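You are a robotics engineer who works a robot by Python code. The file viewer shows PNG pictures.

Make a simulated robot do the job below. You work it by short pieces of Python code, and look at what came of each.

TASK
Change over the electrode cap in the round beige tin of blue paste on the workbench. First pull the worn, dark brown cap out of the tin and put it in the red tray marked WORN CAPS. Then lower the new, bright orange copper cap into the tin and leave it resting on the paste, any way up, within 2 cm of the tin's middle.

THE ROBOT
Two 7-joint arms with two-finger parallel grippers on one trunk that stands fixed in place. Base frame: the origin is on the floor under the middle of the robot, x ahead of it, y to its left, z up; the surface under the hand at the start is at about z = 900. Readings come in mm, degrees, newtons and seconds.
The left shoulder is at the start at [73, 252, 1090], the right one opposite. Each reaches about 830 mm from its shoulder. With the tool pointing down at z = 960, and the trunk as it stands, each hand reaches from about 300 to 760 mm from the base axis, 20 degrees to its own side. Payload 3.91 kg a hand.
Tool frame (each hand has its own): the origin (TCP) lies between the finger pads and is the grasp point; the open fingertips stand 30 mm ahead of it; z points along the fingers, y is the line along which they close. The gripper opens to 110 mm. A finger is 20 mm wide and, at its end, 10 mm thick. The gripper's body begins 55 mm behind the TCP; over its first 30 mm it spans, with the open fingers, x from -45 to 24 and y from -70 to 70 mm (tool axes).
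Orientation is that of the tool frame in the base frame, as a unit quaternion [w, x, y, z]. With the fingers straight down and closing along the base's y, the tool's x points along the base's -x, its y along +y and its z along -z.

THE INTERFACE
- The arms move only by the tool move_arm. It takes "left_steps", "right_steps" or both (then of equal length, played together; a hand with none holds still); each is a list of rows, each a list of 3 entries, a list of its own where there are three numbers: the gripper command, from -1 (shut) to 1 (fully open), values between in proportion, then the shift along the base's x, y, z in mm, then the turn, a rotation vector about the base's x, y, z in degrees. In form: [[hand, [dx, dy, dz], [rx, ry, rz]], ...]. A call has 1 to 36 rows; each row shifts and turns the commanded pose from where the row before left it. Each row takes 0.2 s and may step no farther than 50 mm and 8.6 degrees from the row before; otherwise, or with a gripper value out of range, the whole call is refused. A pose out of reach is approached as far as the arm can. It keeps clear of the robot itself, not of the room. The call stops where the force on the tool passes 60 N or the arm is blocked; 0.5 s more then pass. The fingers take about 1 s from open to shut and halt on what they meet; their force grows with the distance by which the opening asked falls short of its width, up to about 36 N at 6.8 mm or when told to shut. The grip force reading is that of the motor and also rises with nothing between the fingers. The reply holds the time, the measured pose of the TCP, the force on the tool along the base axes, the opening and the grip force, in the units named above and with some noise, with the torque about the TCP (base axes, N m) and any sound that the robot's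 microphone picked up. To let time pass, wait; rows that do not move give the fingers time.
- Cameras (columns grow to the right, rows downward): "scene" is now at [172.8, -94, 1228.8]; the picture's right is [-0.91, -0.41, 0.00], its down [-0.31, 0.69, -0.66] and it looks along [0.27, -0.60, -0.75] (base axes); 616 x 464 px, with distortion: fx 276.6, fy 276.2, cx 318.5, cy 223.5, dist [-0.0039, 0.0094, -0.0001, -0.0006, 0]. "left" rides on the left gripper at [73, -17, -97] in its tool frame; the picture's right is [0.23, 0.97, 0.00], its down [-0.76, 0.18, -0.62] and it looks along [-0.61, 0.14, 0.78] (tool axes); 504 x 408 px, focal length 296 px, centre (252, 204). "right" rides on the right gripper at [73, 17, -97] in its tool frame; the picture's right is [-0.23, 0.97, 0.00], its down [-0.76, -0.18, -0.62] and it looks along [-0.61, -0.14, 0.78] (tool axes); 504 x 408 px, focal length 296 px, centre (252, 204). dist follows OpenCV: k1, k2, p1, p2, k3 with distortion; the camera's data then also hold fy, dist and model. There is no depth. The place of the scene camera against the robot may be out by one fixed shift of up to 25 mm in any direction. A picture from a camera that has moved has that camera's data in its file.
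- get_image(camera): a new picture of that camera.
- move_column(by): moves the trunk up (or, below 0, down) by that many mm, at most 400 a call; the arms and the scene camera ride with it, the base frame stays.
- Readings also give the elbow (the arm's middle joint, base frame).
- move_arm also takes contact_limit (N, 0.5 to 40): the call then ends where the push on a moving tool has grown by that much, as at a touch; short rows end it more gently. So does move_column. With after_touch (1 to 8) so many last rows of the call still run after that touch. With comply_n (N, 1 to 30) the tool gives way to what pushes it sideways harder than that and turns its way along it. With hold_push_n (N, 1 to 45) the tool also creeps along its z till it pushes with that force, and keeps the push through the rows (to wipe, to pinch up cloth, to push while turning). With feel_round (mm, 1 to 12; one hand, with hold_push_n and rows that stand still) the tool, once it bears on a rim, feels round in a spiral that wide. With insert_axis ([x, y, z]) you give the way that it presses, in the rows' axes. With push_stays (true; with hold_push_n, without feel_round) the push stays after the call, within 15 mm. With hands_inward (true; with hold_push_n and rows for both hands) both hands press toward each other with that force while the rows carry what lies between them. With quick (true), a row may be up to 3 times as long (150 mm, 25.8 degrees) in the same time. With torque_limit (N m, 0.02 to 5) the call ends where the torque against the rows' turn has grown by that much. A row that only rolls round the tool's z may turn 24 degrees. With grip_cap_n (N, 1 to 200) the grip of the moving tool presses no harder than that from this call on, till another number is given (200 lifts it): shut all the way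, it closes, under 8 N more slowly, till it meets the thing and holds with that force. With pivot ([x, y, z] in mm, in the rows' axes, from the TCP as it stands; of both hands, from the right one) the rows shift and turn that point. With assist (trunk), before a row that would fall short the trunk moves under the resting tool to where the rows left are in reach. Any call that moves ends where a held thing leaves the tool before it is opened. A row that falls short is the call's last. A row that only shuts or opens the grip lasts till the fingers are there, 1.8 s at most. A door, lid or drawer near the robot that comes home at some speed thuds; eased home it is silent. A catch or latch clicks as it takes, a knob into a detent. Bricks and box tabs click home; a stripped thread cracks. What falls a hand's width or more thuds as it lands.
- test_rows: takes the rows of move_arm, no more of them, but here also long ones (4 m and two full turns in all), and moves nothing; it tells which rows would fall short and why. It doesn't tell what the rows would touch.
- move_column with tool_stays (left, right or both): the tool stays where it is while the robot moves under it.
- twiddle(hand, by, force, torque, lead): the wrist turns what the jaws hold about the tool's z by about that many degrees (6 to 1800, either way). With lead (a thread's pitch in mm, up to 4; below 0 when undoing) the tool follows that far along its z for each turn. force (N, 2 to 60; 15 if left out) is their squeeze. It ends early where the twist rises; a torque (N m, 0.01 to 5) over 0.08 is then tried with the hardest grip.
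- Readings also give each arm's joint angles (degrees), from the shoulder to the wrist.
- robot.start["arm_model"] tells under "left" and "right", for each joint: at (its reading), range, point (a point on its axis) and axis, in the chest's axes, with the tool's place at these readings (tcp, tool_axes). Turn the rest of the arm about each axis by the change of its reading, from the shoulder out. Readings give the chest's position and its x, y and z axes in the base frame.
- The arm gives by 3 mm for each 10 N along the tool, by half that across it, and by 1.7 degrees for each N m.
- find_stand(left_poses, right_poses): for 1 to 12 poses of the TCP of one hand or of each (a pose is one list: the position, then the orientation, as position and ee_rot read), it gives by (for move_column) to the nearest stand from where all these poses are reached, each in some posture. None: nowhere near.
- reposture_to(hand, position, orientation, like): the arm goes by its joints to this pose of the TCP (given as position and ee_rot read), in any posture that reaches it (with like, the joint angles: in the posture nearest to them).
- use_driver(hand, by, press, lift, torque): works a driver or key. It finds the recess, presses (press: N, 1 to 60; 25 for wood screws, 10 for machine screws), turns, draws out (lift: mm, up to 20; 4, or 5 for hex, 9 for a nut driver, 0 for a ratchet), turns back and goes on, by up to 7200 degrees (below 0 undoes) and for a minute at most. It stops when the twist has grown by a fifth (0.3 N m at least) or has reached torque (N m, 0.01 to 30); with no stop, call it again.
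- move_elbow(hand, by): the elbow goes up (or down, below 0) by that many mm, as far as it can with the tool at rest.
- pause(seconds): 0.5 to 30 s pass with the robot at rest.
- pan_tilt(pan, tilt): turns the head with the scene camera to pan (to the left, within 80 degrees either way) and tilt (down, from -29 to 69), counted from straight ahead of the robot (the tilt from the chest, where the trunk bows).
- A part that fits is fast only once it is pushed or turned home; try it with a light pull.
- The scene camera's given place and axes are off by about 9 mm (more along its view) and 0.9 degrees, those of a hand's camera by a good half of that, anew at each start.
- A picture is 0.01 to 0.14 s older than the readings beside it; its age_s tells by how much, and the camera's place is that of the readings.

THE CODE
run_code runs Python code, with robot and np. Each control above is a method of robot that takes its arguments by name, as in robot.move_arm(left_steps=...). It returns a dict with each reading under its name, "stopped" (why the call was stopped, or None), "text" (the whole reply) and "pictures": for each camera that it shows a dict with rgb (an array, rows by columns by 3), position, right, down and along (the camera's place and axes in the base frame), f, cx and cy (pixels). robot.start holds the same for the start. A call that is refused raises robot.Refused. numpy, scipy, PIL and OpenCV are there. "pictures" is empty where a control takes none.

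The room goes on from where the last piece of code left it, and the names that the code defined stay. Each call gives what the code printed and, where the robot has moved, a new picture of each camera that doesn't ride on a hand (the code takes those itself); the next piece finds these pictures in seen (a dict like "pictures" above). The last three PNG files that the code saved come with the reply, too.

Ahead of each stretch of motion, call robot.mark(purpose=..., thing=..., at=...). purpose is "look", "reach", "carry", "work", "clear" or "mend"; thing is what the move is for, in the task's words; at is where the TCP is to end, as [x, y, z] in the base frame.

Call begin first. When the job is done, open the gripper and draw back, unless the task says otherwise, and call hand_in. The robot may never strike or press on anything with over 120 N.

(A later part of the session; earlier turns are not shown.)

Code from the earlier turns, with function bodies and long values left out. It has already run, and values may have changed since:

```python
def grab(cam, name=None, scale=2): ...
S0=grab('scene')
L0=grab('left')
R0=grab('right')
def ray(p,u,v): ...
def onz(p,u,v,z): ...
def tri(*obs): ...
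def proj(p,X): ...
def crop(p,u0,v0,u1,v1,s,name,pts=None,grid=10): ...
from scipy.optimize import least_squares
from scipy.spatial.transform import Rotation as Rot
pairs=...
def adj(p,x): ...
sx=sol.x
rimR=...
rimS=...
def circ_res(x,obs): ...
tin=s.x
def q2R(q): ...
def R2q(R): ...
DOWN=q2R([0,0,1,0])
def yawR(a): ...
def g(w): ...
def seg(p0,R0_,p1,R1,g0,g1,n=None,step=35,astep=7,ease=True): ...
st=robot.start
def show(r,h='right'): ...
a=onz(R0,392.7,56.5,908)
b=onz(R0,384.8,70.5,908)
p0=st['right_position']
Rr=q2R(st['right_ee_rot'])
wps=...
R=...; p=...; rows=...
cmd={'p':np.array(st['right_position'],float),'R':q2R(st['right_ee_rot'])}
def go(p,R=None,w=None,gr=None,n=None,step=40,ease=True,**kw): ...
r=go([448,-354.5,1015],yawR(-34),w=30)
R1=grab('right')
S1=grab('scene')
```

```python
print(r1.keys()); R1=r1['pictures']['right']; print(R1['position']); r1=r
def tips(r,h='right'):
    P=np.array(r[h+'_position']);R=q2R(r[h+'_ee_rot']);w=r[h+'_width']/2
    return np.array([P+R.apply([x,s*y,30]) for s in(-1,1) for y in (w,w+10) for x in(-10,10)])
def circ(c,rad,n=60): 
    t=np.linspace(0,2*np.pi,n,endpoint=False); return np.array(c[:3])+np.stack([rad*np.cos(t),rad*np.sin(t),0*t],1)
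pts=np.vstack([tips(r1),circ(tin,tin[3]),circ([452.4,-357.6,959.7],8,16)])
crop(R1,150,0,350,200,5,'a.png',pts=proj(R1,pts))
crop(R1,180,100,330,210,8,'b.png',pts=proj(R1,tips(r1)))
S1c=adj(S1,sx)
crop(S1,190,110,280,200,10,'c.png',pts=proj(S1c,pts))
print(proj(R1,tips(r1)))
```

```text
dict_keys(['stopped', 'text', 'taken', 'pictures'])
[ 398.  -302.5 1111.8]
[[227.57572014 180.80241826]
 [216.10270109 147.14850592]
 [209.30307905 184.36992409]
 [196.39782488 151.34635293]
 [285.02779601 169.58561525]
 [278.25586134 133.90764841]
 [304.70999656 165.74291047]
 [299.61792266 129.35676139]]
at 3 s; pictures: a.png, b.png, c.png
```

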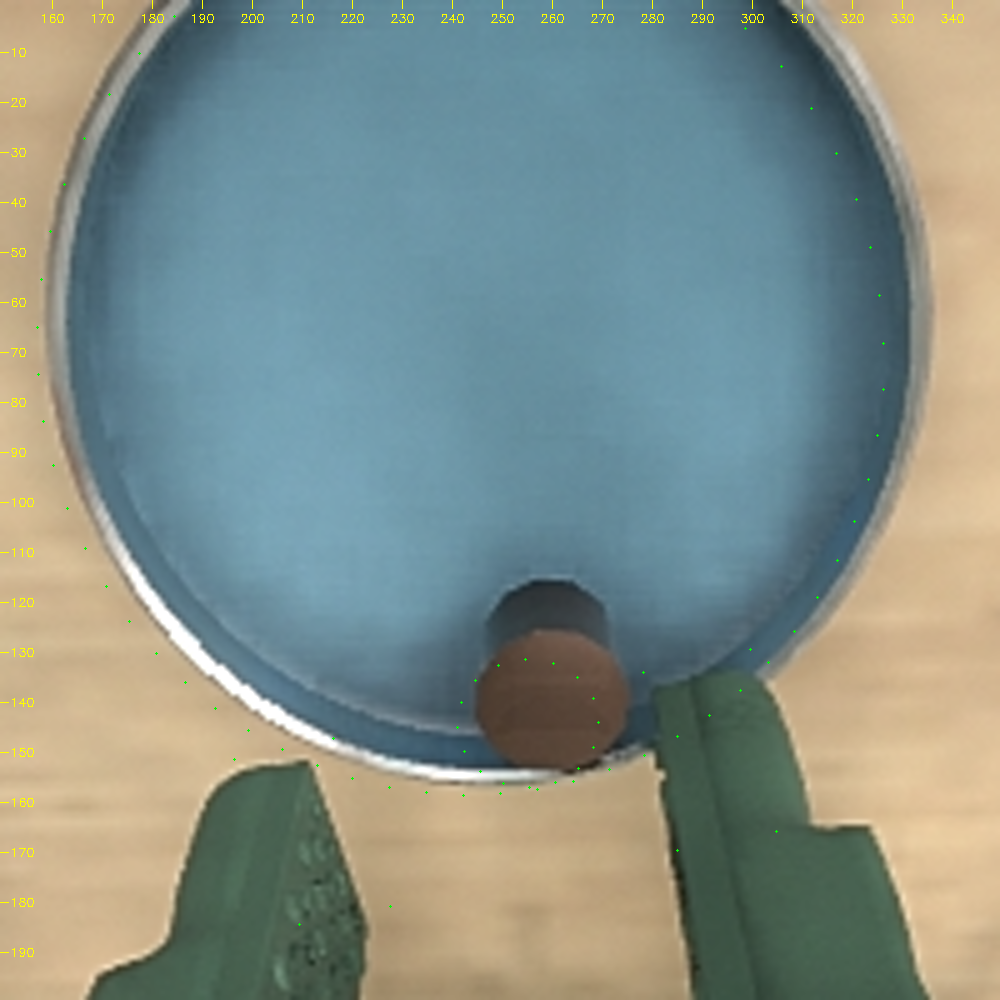

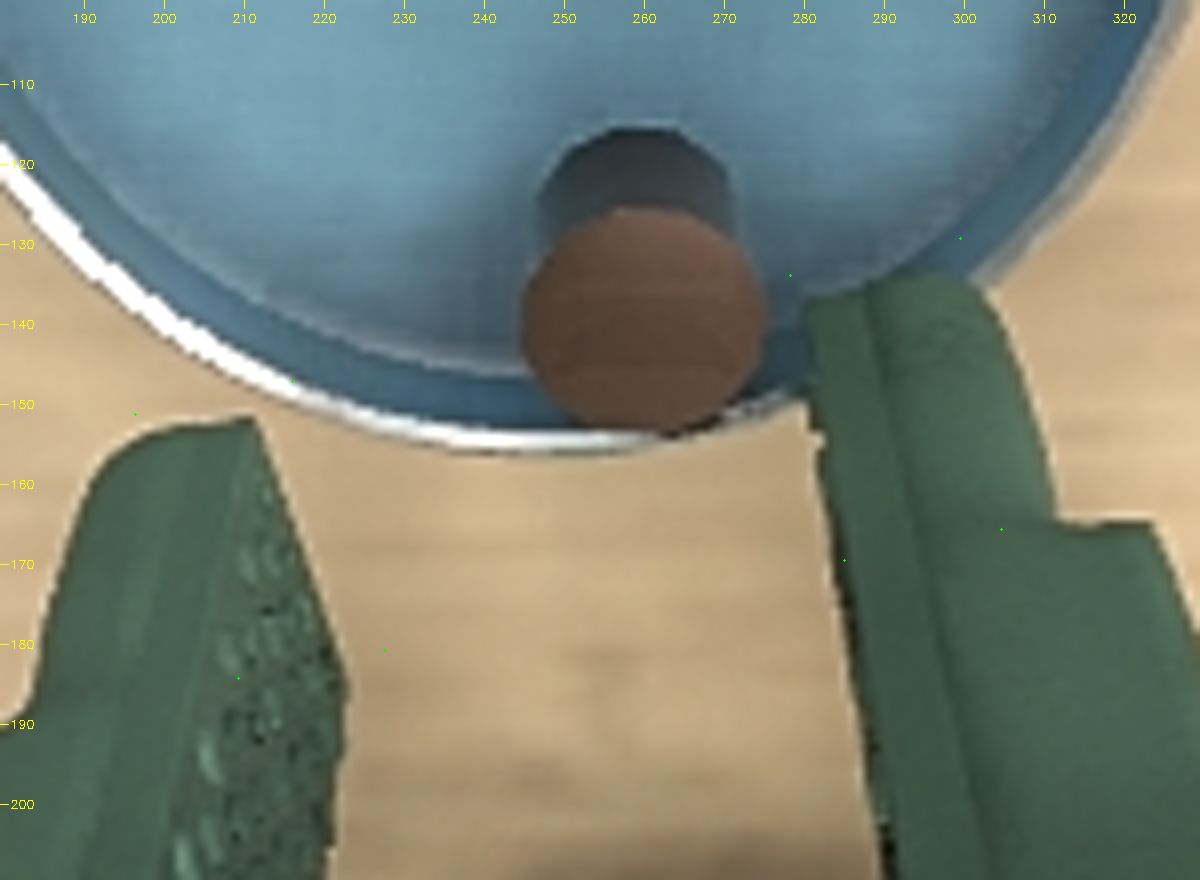

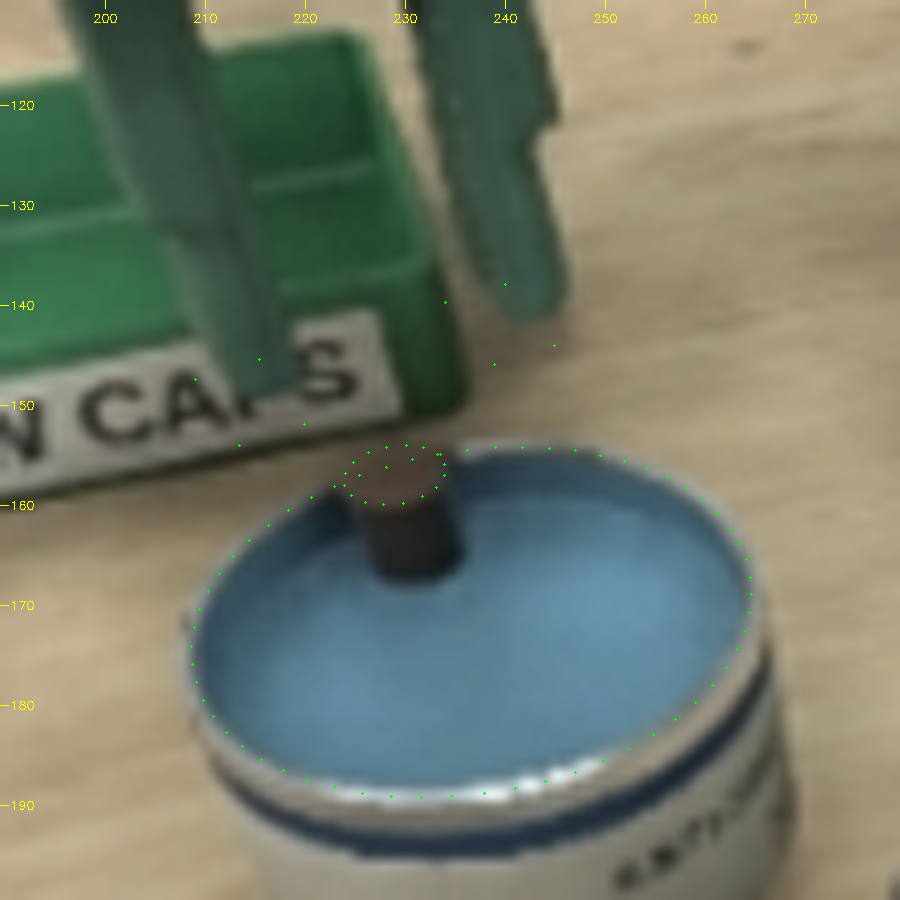

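```python
crop(R1,225,195,504,290,5,'a.png'); crop(R0,190,185,345,285,8,'b.png'); crop(S0,60,105,245,185,7,'c.png')
print(proj(R0,tips(st)))
```

```text
[[159.39041901 196.68618968]
 [142.60956496 165.50269508]
 [142.302511   200.0204463 ]
 [124.28756217 169.40745765]
 [369.68104297 155.65349531]
 [370.29442489 116.97877927]
 [391.09151037 151.4758047 ]
 [393.70729003 111.9890584 ]]
at 3 s; pictures: a.png, b.png, c.png
```

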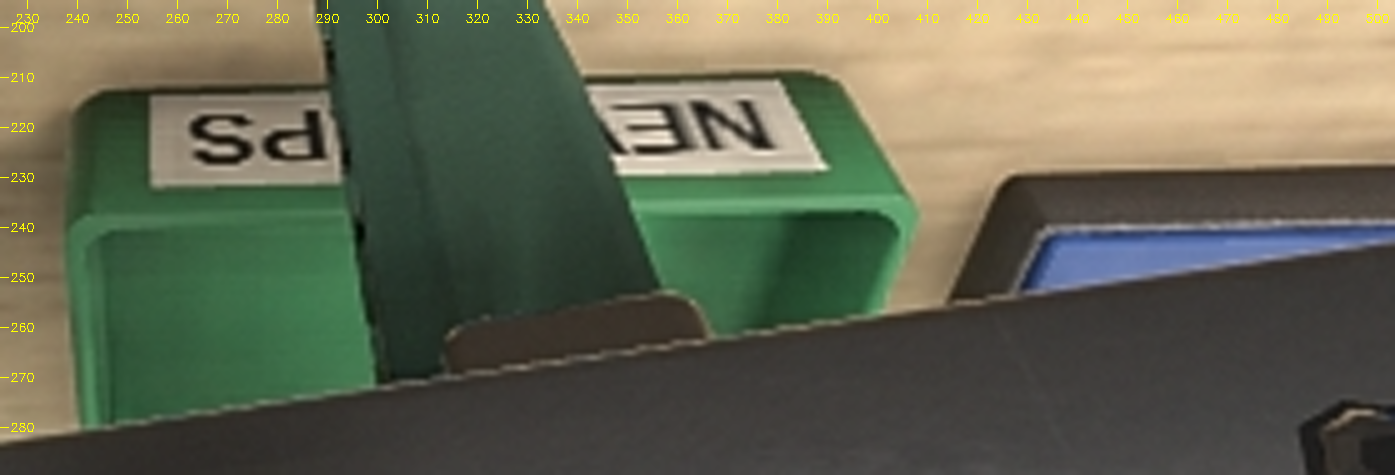

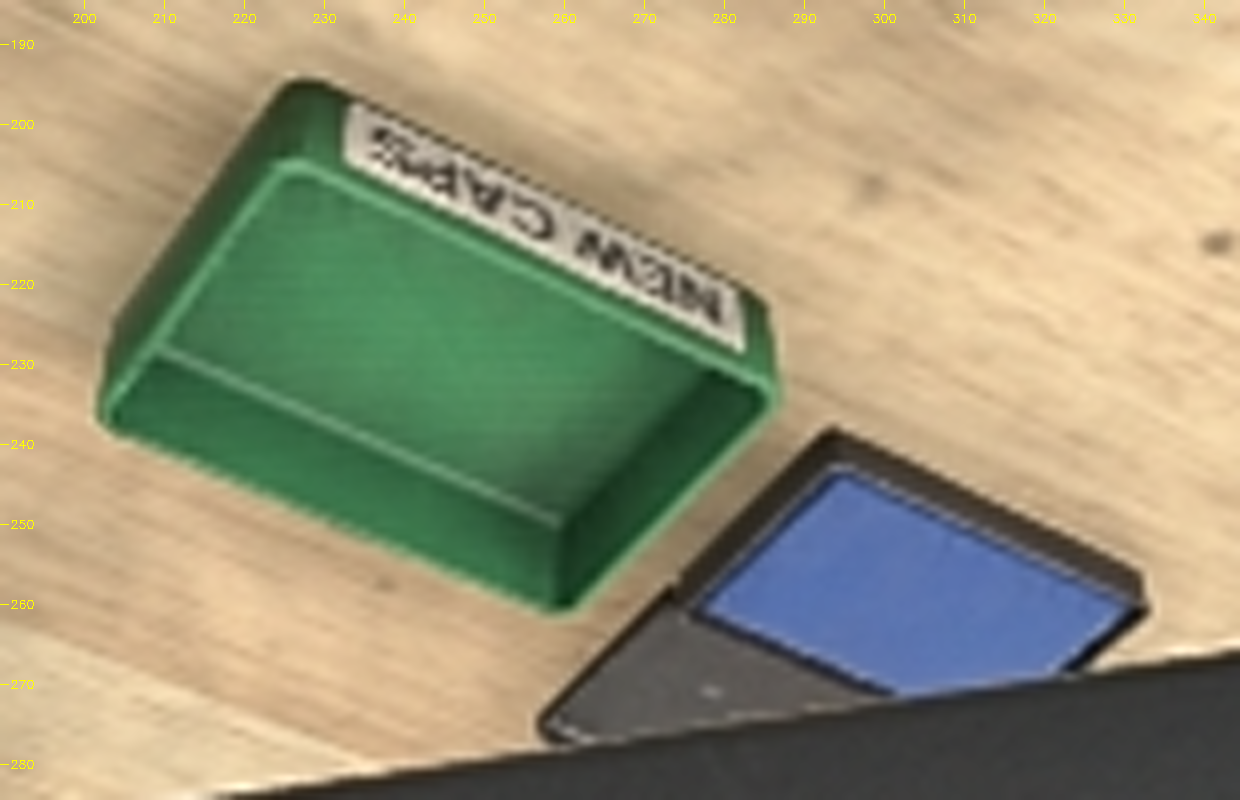

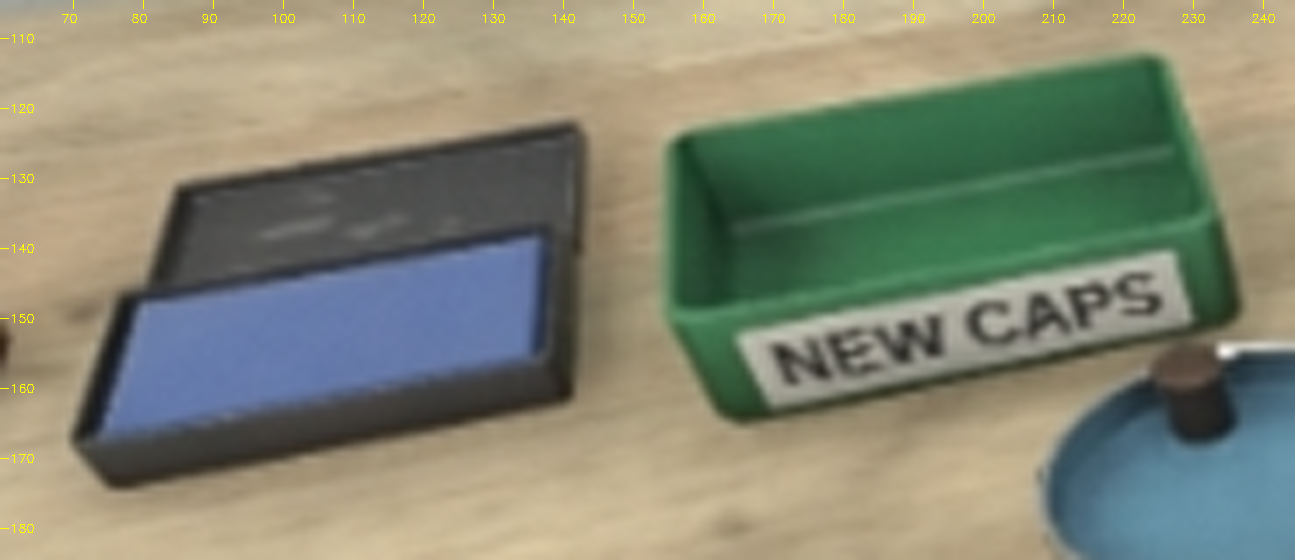

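```python
def adjc(p,x):  # offset in the camera's own axes
    q=dict(p); M=np.stack([p['right'],p['down'],p['along']],1)
    q['position']=np.array(p['position'])+M@x[:3]
    M2=M@Rot.from_rotvec(np.radians(x[3:6])).as_matrix()
    q['right'],q['down'],q['along']=M2.T
    return q
views={'S0':(S0,'S'),'S1':(S1,'S'),'R0':(R0,'R'),'R1':(R1,'R'),'L0':(L0,'L')}
feats=[({'S0':a,'R0':b},True) for a,b in pairs[1:-1]]
feats+=[({'S0':(59,223.7),'R0':(375,220.5),'L0':(124.5,193.3)},True),({'L0':(184.5,245),'R0':(419,243)},True),({'S0':(10.5,189),'L0':(115.7,257.5)},True),
({'S0':(85,340),'R0':(461,111.5),'L0':(215,48)},False),
({'S0':(230.2,150.7),'R0':(233,196.8),'R1':(254.5,213.6)},False),
({'S0':(227.3,140.1),'R0':(232.4,204.3),'R1':(254.8,231.8)},False),
({'S0':(164.6,152.3),'R0':(282.6,228.7),'R1':(390.3,228.2)},False),
({'S0':(169.2,163.2),'R0':(282,220.7),'R1':(380.6,210.7)},False),
({'S0':(135.7,155.3),'R0':(295.2,243.8),'R1':(434,241.5)},False),
({'S0':(229.0,157.0),'R0':(264.8,175.8),'R1':(260,139.6)},False),
]
fing=[('R0',st,(10,-1),(131.5,168.5)),('R0',st,(-10,-1),(148.7,199)),('R0',st,(10,1),(372,117.5)),('R0',st,(-10,1),(371.3,157)),
('R1',r1,(10,-1),(211,151.7)),('R1',r1,(-10,-1),(223,185)),('R1',r1,(10,1),(280.3,136.8)),('S1',r1,(10,1),(219.7,148.5)),('S1',r1,(10,-1),(240.3,142.3))]
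rimR1=[(161,60),(166.5,25),(180,0),(166,92),(177,116),(200,139),(220,149.3),(246,154.5),(275,150.5),(312,123.5),(327,97),(334,62),(329,28),(311,0)]
rims={'R0':rimR,'S0':rimS,'R1':rimR1}
def cams(x): 
    o={'R':x[0:6],'S':x[6:12],'L':x[12:18]}
    return {k:adjc(p,o[c]) for k,(p,c) in views.items()}
def res(x):
    C=cams(x); zt=x[18]; gap,tipz,hw=x[19:22]; T=x[22:26]; P=x[26:].reshape(-1,3); out=[]
    for (ob,flat),X in zip(feats,P):
        for k,uv in ob.items(): out+=list((proj(C[k],X)[0]-uv)/0.5)
        if flat: out.append((X[2]-zt)/0.3)
    for k,rr,(fx_,s),uv in fing:
        X=np.array(rr['right_position'])+q2R(rr['right_ee_rot']).apply([np.sign(fx_)*hw,s*(rr['right_width']+gap)/2,tipz])
        out+=list((proj(C[k],X)[0]-uv)/(0.5 if k[0]=='R' else 0.8))
    for k,pts in rims.items():
        sc=np.linalg.norm(C[k]['position']-T[:3])/296
        out+=list(circ_res(T,[(C[k],pts)])/sc/0.6)
    out+=list(x[0:3]/3)+list(x[3:6]/.4)+list(x[6:9]/15)+list(x[9:12]/.7)+list(x[12:15]/3)+list(x[15:18]/.4)+[(zt-900)/5,gap/3,(tipz-30)/1,(hw-10)/1]
    return np.array(out)
def solve():
    C=cams(np.zeros(18))
    x0=np.r_[np.zeros(18),900,0,30,10,tin,np.concatenate([tri(*[(C[k],*uv) for k,uv in ob.items()])[0] for ob,_ in feats])]
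    s=least_squares(res,x0); x=s.x
    sd=np.sqrt(np.diag(np.linalg.inv(s.jac.T@s.jac)))
    print('cost',s.cost,len(s.fun),'max',np.abs(s.fun).max())
    for n,a,b in[('R',0,6),('S',6,12),('L',12,18),('zt,gap,tipz,hw',18,22),('tin',22,26)]: print(n,x[a:b].round(2),sd[a:b].round(2))
    return x,sd
np.set_printoptions(suppress=True,precision=2)
x,sd=solve(); print('cap top',x[-3:],sd[-3:]); C=cams(x)
```

```text
cost 79.68113927681237 171 max 4.55124650659593
R [ 0.16 -1.7   4.94 -0.01  0.61 -0.04] [0.21 0.59 0.88 0.05 0.07 0.1 ]
S [-7.43 15.61 -9.17 -0.74  0.03 -0.23] [1.31 1.88 1.7  0.2  0.14 0.16]
L [ 2.4   0.36  0.29 -0.03  0.24  0.  ] [1.76 2.14 1.93 0.27 0.25 0.27]
zt,gap,tipz,hw [900.18   1.82  29.41   9.58] [1.69 0.36 0.92 0.11]
tin [ 428.21 -335.08  950.97   43.01] [0.28 0.28 1.17 0.2 ]
cap top [ 454.21 -352.82  956.79] [0.65 0.56 1.69]
at 3 s; pictures: none, as the robot has not moved
```

```python
cap=x[-3:].copy()
print('head dia',np.linalg.norm(onz(C['R1'],244.6,139.6,cap[2])-onz(C['R1'],275.4,139.6,cap[2])))
print('base',tri((C['S0'],230.9,164.3),(C['R0'],264.6,170.7),(C['R1'],259,127)))
cmd['p']=np.array(r['right_position'],float)
robot.mark(purpose='reach',thing='worn, dark brown cap',at=[452.5,-351.7,982])
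r=go([452.5,-351.7,992],w=26,n=4); r2=r
R2=grab('right'); S2=grab('scene')
views.update(R2=(R2,'R'),S2=(S2,'S')); C=cams(x)
pts=np.vstack([tips(r2),circ(x[22:25],x[25]),circ(cap,8.7,16)])
crop(R2,170,90,330,220,7,'a.png',pts=proj(C['R2'],pts))
crop(S2,190,120,280,200,10,'c.png',pts=proj(C['S2'],pts))
```

```text
head dia 17.012552327468388
base (array([ 453.7 , -352.17,  942.86]), [np.float64(0.6292406130763796), np.float64(0.3995079136610225), np.float64(0.4624743693295229)])
stopped None t 4.0
  position [451.4, -351.2, 993.6]
  ee_rot [0.0, 0.292, 0.957, 0.002]
  force [0.4, -0.2, -0.1]
  wrist_torque [0.0, -0.01, 0.0]
  width 26.3
  finger_force 0.1
  joint angles [2.0, 127.8, 26.8, 113.2, -61.5, 71.5, -109.6]
  elbow [195.8, -507.7, 1267.4]
  chest [54.5, -0.7, 1099.1]
  > right joints allow a turn about the tool's z of: [290.0, -70.0]
right {'position': [400.9, -296.8, 1091.0], 'right': [0.7317, 0.6817, 0.0019], 'down': [0.5337, -0.5746, 0.6206], 'along': [0.4242, -0.4531, -0.7842], 'f': 295.8, 'cx': 252.0, 'cy': 204.0, 'age_s': 0.022}
scene {'position': [172.6, -94.0, 1229.1], 'right': [-0.9126, -0.4089, 0.0], 'down': [-0.3075, 0.6863, -0.6591], 'along': [0.2695, -0.6014, -0.7521], 'f': 276.6, 'cx': 318.5, 'cy': 223.5, 'fy': 276.2, 'dist': [-0.0039, 0.0094, -0.0001, -0.0006, 0.0], 'model': 'radial', 'age_s': 0.045}
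at 4 s; pictures: scene, scene.png, a.png, c.png
```

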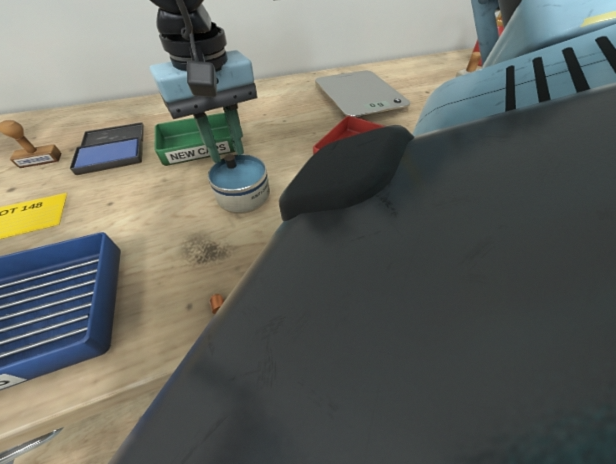

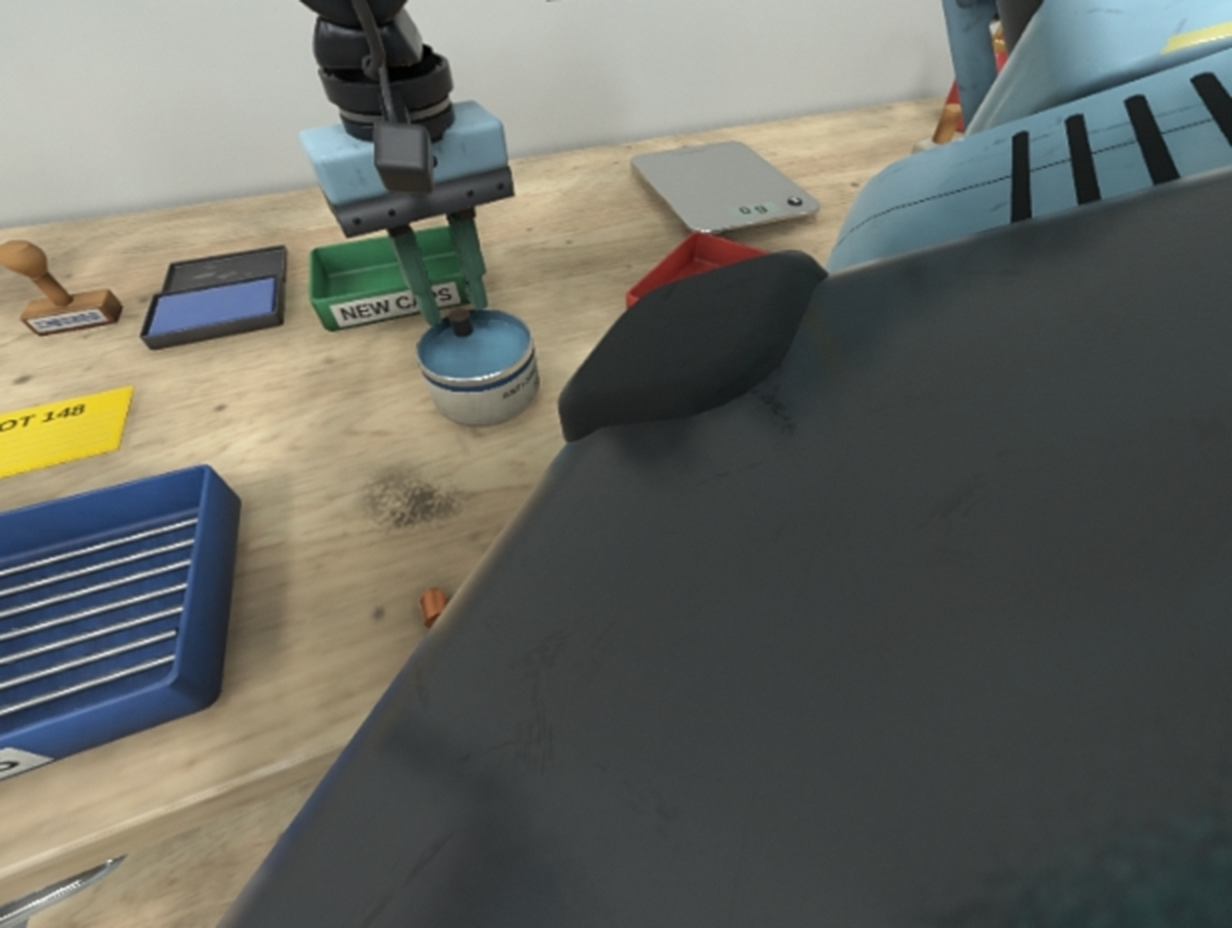

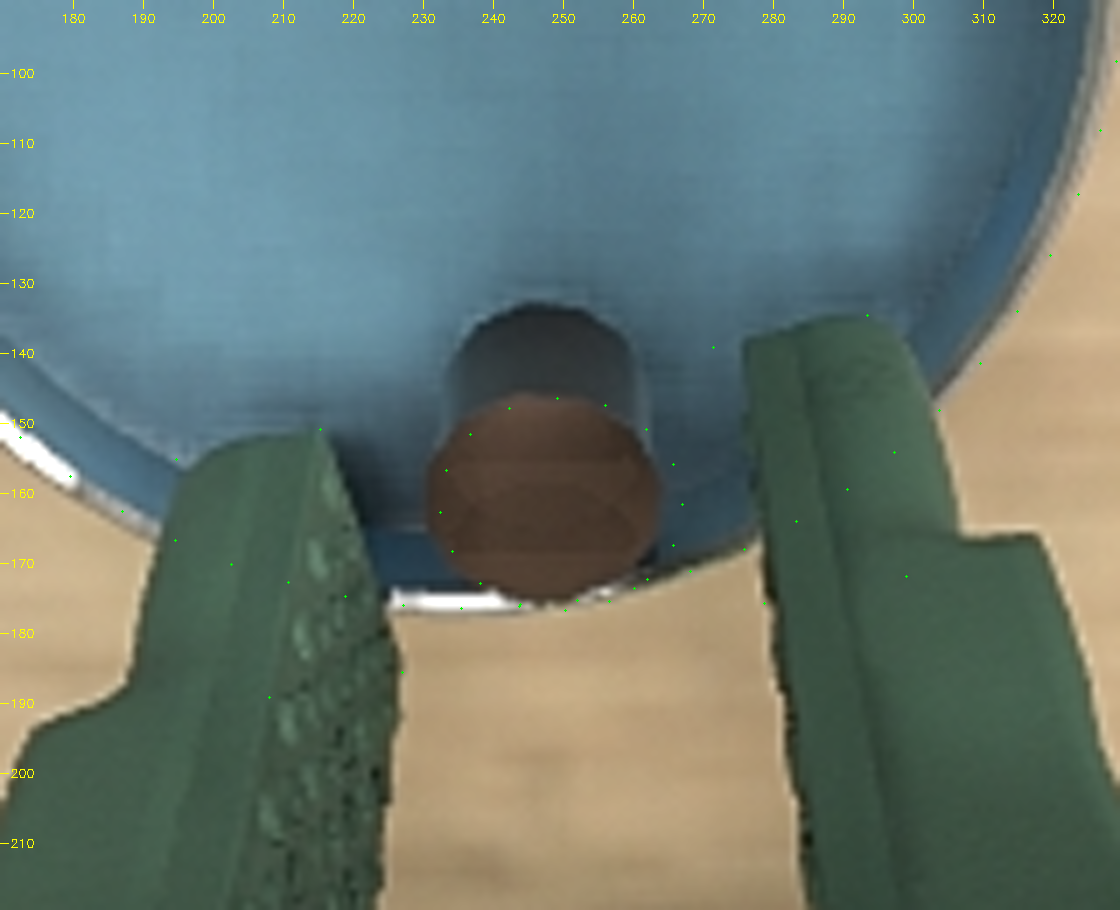

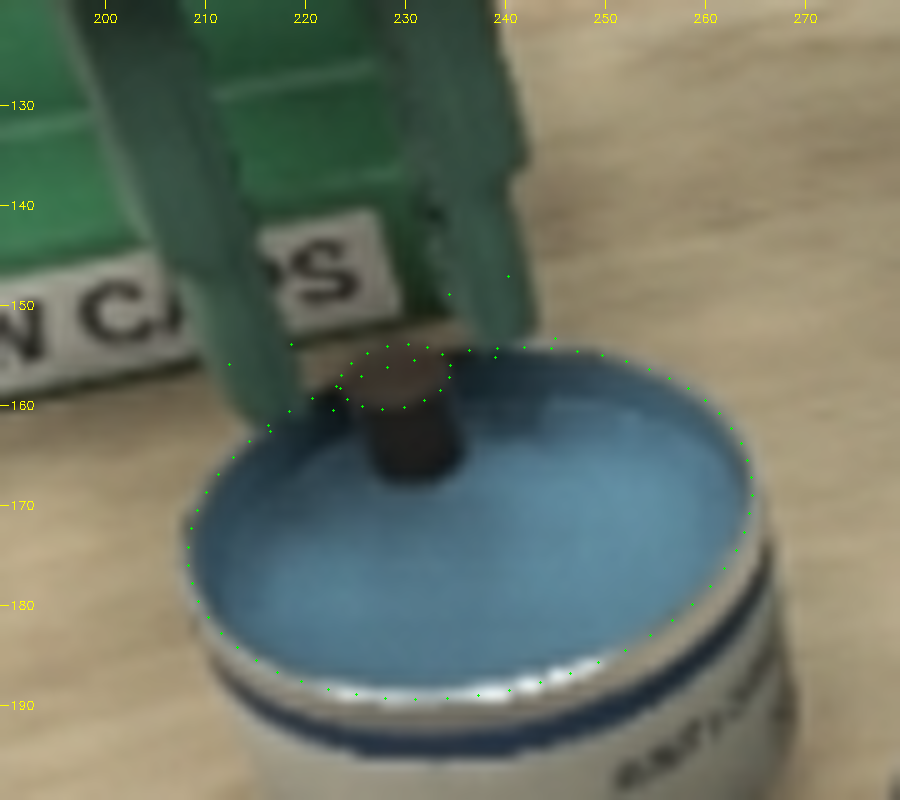

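```python
Rz=Rot.from_euler('z',-34,degrees=True)
c2=onz(C['R2'],247.3,160.7,cap[2]); print(c2,'dia',np.linalg.norm(onz(C['R2'],230.3,160.7,cap[2])-onz(C['R2'],264.1,160.7,cap[2])))
zt=r2['right_position'][2]-30
f=[onz(C['R2'],*uv,zt) for uv in [(215.7,150.8),(227,184.5),(275.8,138.3)]]
for k in f: print(Rz.inv().apply(k-c2))
print('tcp-cap',Rz.inv().apply(np.array(r2['right_position'])-c2), 'tin-cap',Rz.inv().apply(x[22:25]-cap))
```

```text
[ 452.77 -353.04  956.79] dia 16.881370075727215
[-12.19 -12.11   6.81]
[  7.17 -12.11   6.81]
[-12.17  16.03   6.81]
tcp-cap [-2.17  0.76 36.81] tin-cap [-31.47   0.17  -5.81]
at 4 s; pictures: none, as the robot has not moved
```

```python
rows=[[g(26),[-0.4,-0.7,-4.5],[0,0,0]],[g(26),[-0.3,-0.6,-3.5],[0,0,0]],[g(26),[0,0,-2],[0,0,0]],[g(26),[0,0,-1.3],[0,0,0]]]
r=robot.move_arm(right_steps=rows,contact_limit=3); show(r); r3=r
R3=grab('right'); S3=grab('scene')
views.update(R3=(R3,'R'),S3=(S3,'S')); C=cams(x)
pts=np.vstack([tips(r3),circ(x[22:25],x[25]),circ(cap,8.7,16)])
crop(R3,170,90,330,220,7,'a.png',pts=proj(C['R3'],pts))
crop(S3,190,120,280,200,10,'c.png',pts=proj(C['S3'],pts))
```

```text
stopped None t 5.2
  position [451.3, -352.8, 980.4]
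  ee_rot [-0.001, 0.292, 0.957, 0.002]
  force [0.2, -0.3, 0.7]
  wrist_torque [0.0, 0.0, -0.02]
  width 26.3
  finger_force 0.0
  joint angles [1.0, 127.4, 26.2, 113.8, -62.7, 70.2, -109.3]
  elbow [199.7, -509.5, 1261.2]
  chest [54.6, -0.7, 1099.1]
  > right joints allow a turn about the tool's z of: [290.0, -70.0]
right {'position': [401.1, -298.1, 1080.1], 'right': [0.7315, 0.6819, 0.0022], 'down': [0.5337, -0.5744, 0.6207], 'along': [0.4246, -0.4528, -0.7841], 'f': 295.8, 'cx': 252.0, 'cy': 204.0, 'age_s': 0.028}
scene {'position': [172.7, -94.0, 1229.1], 'right': [-0.9126, -0.4089, 0.0], 'down': [-0.3076, 0.6863, -0.659], 'along': [0.2695, -0.6014, -0.7521], 'f': 276.6, 'cx': 318.5, 'cy': 223.5, 'fy': 276.2, 'dist': [-0.0039, 0.0094, -0.0001, -0.0006, 0.0], 'model': 'radial', 'age_s': 0.018}
at 5 s; pictures: scene, scene.png, a.png, c.png
```

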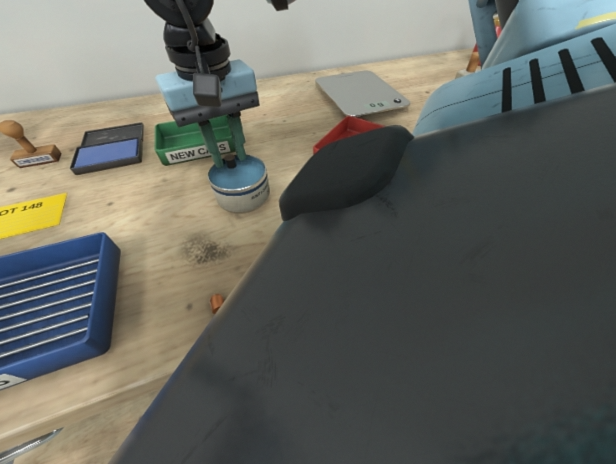

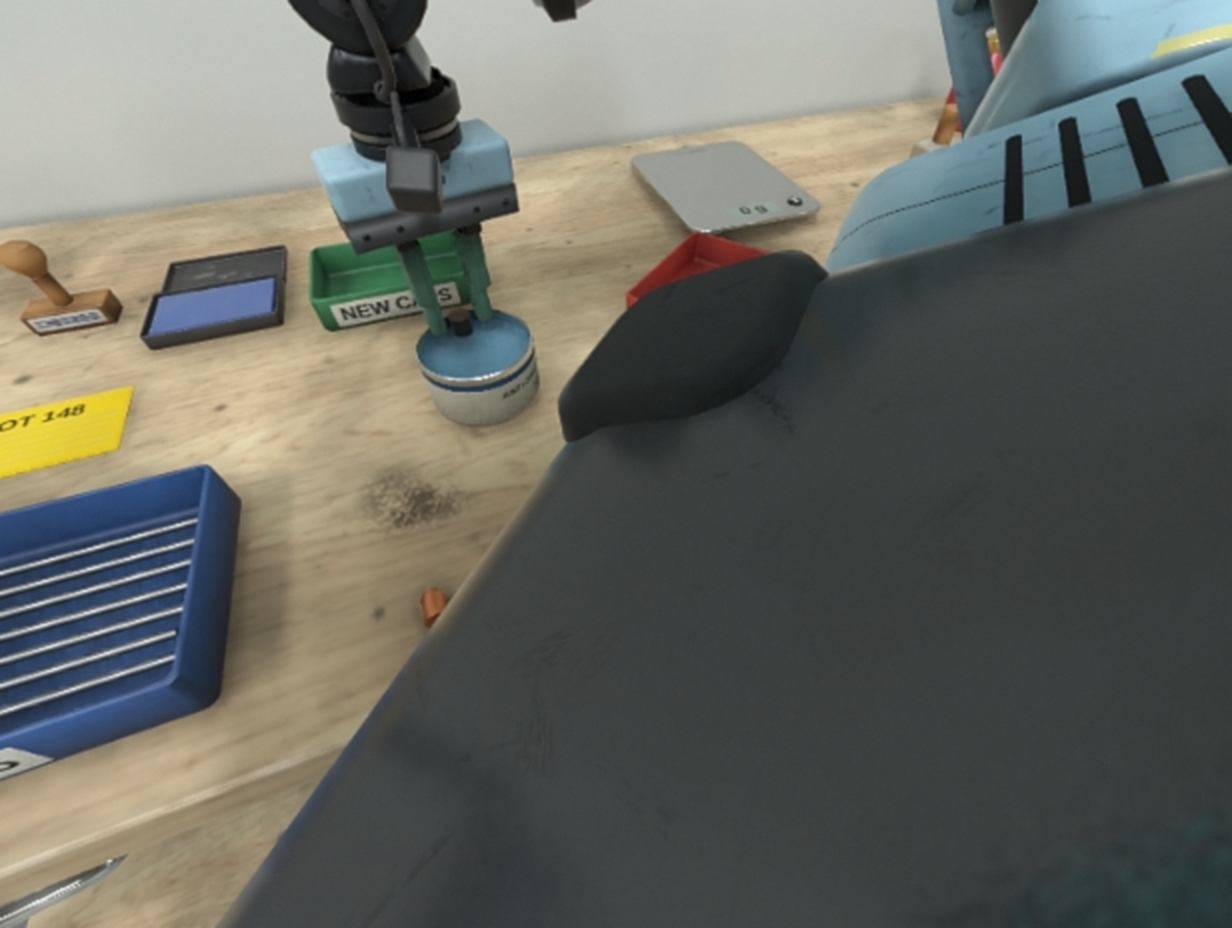

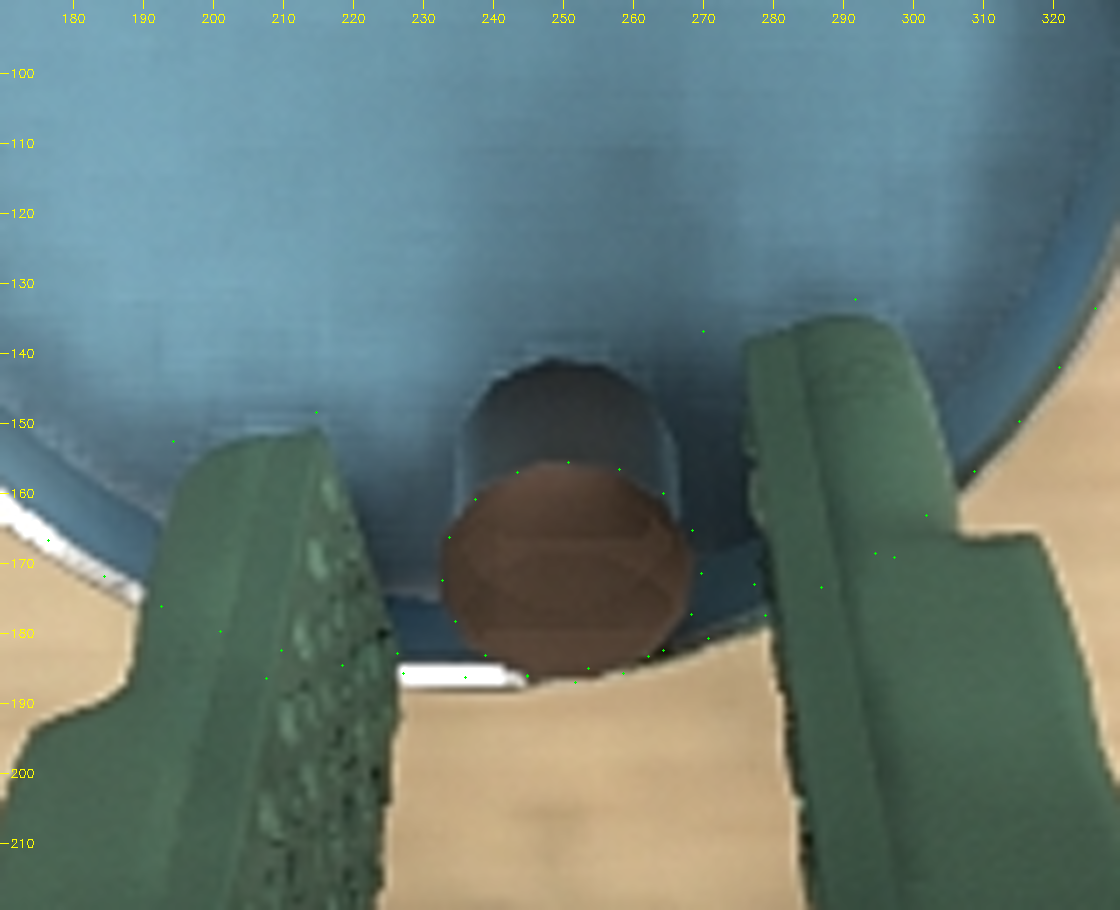

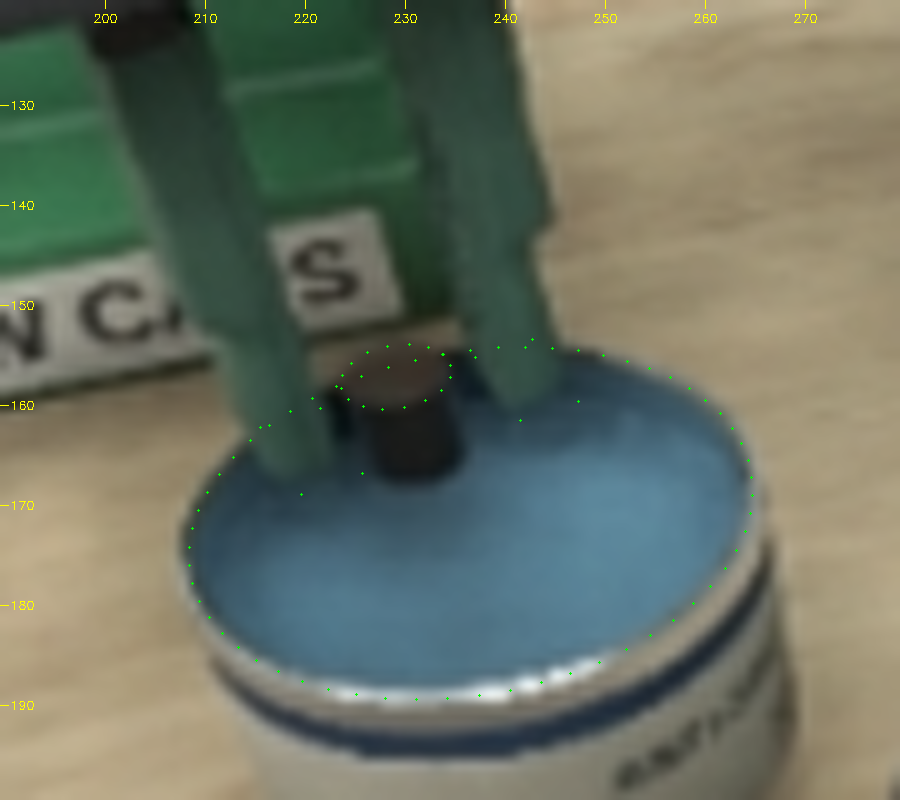

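```python
Z=[0,0,0]
r=robot.move_arm(right_steps=[[-1,Z,Z]]); show(r); r4=r
R4=grab('right'); 
crop(R4,170,90,330,220,7,'a.png')
```

```text
stopped None t 5.8
  position [451.2, -352.8, 980.3]
  ee_rot [-0.001, 0.292, 0.957, 0.002]
  force [0.0, 0.2, 0.0]
  wrist_torque [-0.03, 0.0, 0.03]
  width 15.6
  finger_force 36.2
  joint angles [1.0, 127.3, 26.2, 113.8, -62.7, 70.2, -109.3]
  elbow [199.7, -509.5, 1261.2]
  chest [54.6, -0.7, 1099.1]
  > right joints allow a turn about the tool's z of: [290.0, -70.0]
right {'position': [401.1, -298.1, 1079.9], 'right': [0.7315, 0.6819, 0.0023], 'down': [0.5336, -0.5745, 0.6206], 'along': [0.4246, -0.4528, -0.7841], 'f': 295.8, 'cx': 252.0, 'cy': 204.0, 'age_s': 0.031}
at 6 s; pictures: scene, right.png, a.png
```

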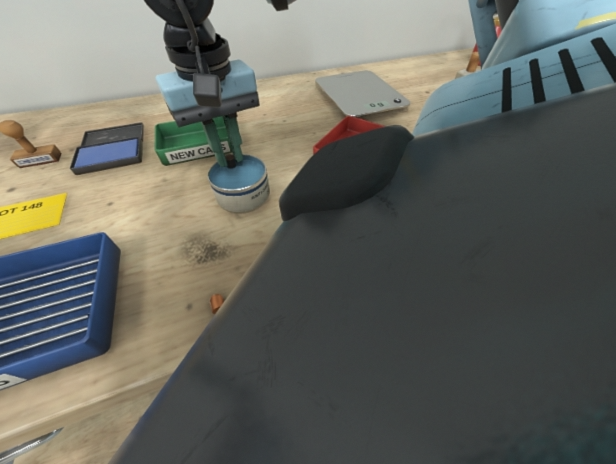

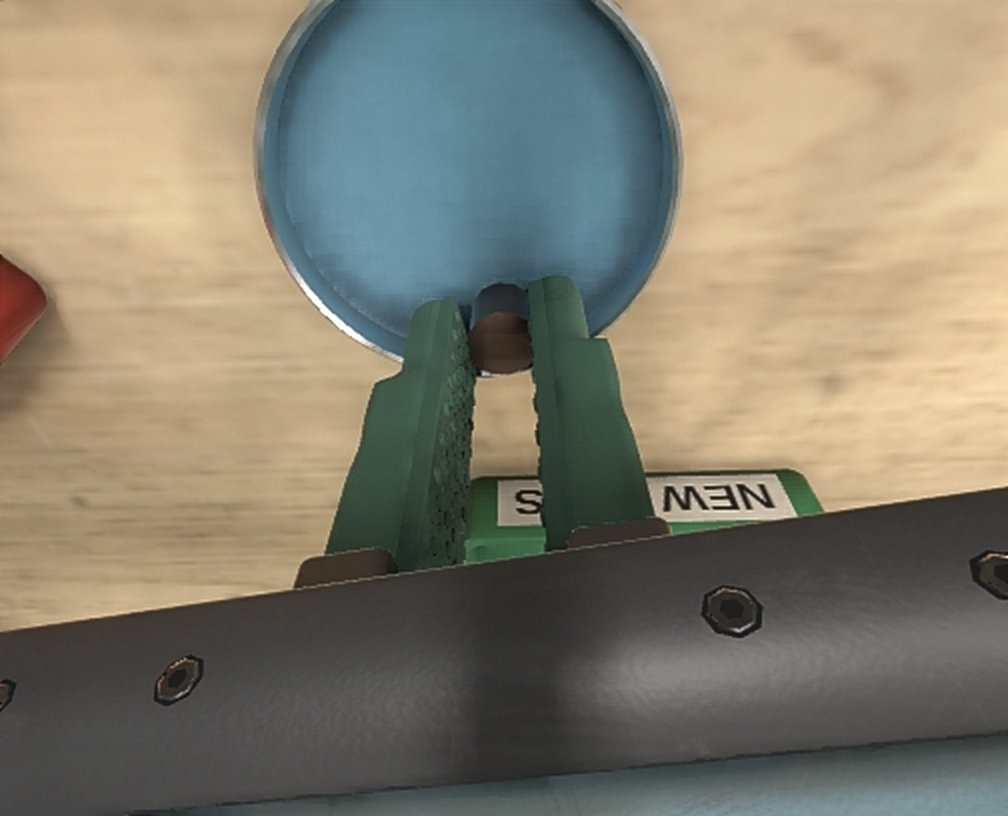

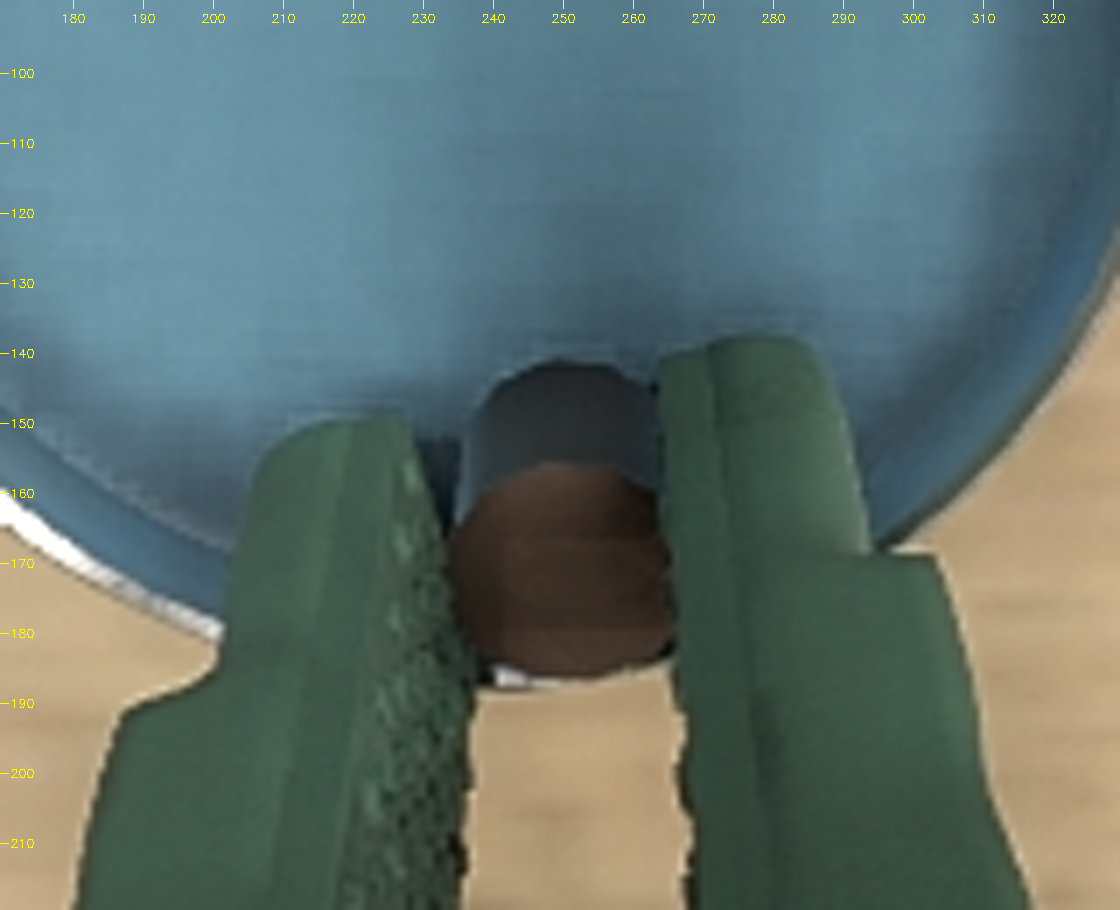

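```python
robot.mark(purpose='work',thing='worn, dark brown cap',at=[451.3,-352.8,993])
r=robot.move_arm(right_steps=[[-1,[0,0,d],Z] for d in (1,1.5,2,2,2.5,3)],contact_limit=10); show(r); r5=r
R5=grab('right'); S5=grab('scene')
views.update(R5=(R5,'R'),S5=(S5,'S')); C=cams(x)
pts=np.vstack([circ(x[22:25],x[25])])
crop(R5,120,0,360,220,4,'a.png',pts=proj(C['R5'],pts))
crop(S5,190,120,280,220,10,'c.png',pts=proj(C['S5'],pts))
```

```text
stopped None t 7.5
  position [450.8, -352.0, 993.7]
  ee_rot [0.0, 0.292, 0.957, 0.002]
  force [-0.5, 0.1, 0.3]
  wrist_torque [0.04, -0.02, 0.01]
  width 15.6
  finger_force 36.1
  joint angles [2.2, 127.4, 26.7, 113.3, -61.6, 71.7, -109.7]
  elbow [195.2, -507.6, 1263.8]
  chest [54.6, -0.7, 1099.1]
  > right joints allow a turn about the tool's z of: [290.0, -60.0]
right {'position': [400.4, -298.6, 1091.0], 'right': [0.7321, 0.6811, 0.0029], 'down': [0.5328, -0.5753, 0.6206], 'along': [0.4244, -0.4529, -0.7841], 'f': 295.8, 'cx': 252.0, 'cy': 204.0, 'age_s': 0.039}
scene {'position': [172.7, -94.0, 1229.1], 'right': [-0.9126, -0.4089, 0.0], 'down': [-0.3076, 0.6863, -0.659], 'along': [0.2695, -0.6014, -0.7521], 'f': 276.6, 'cx': 318.5, 'cy': 223.5, 'fy': 276.2, 'dist': [-0.0039, 0.0094, -0.0001, -0.0006, 0.0], 'model': 'radial', 'age_s': 0.028}
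at 8 s; pictures: scene, scene.png, a.png, c.png
```

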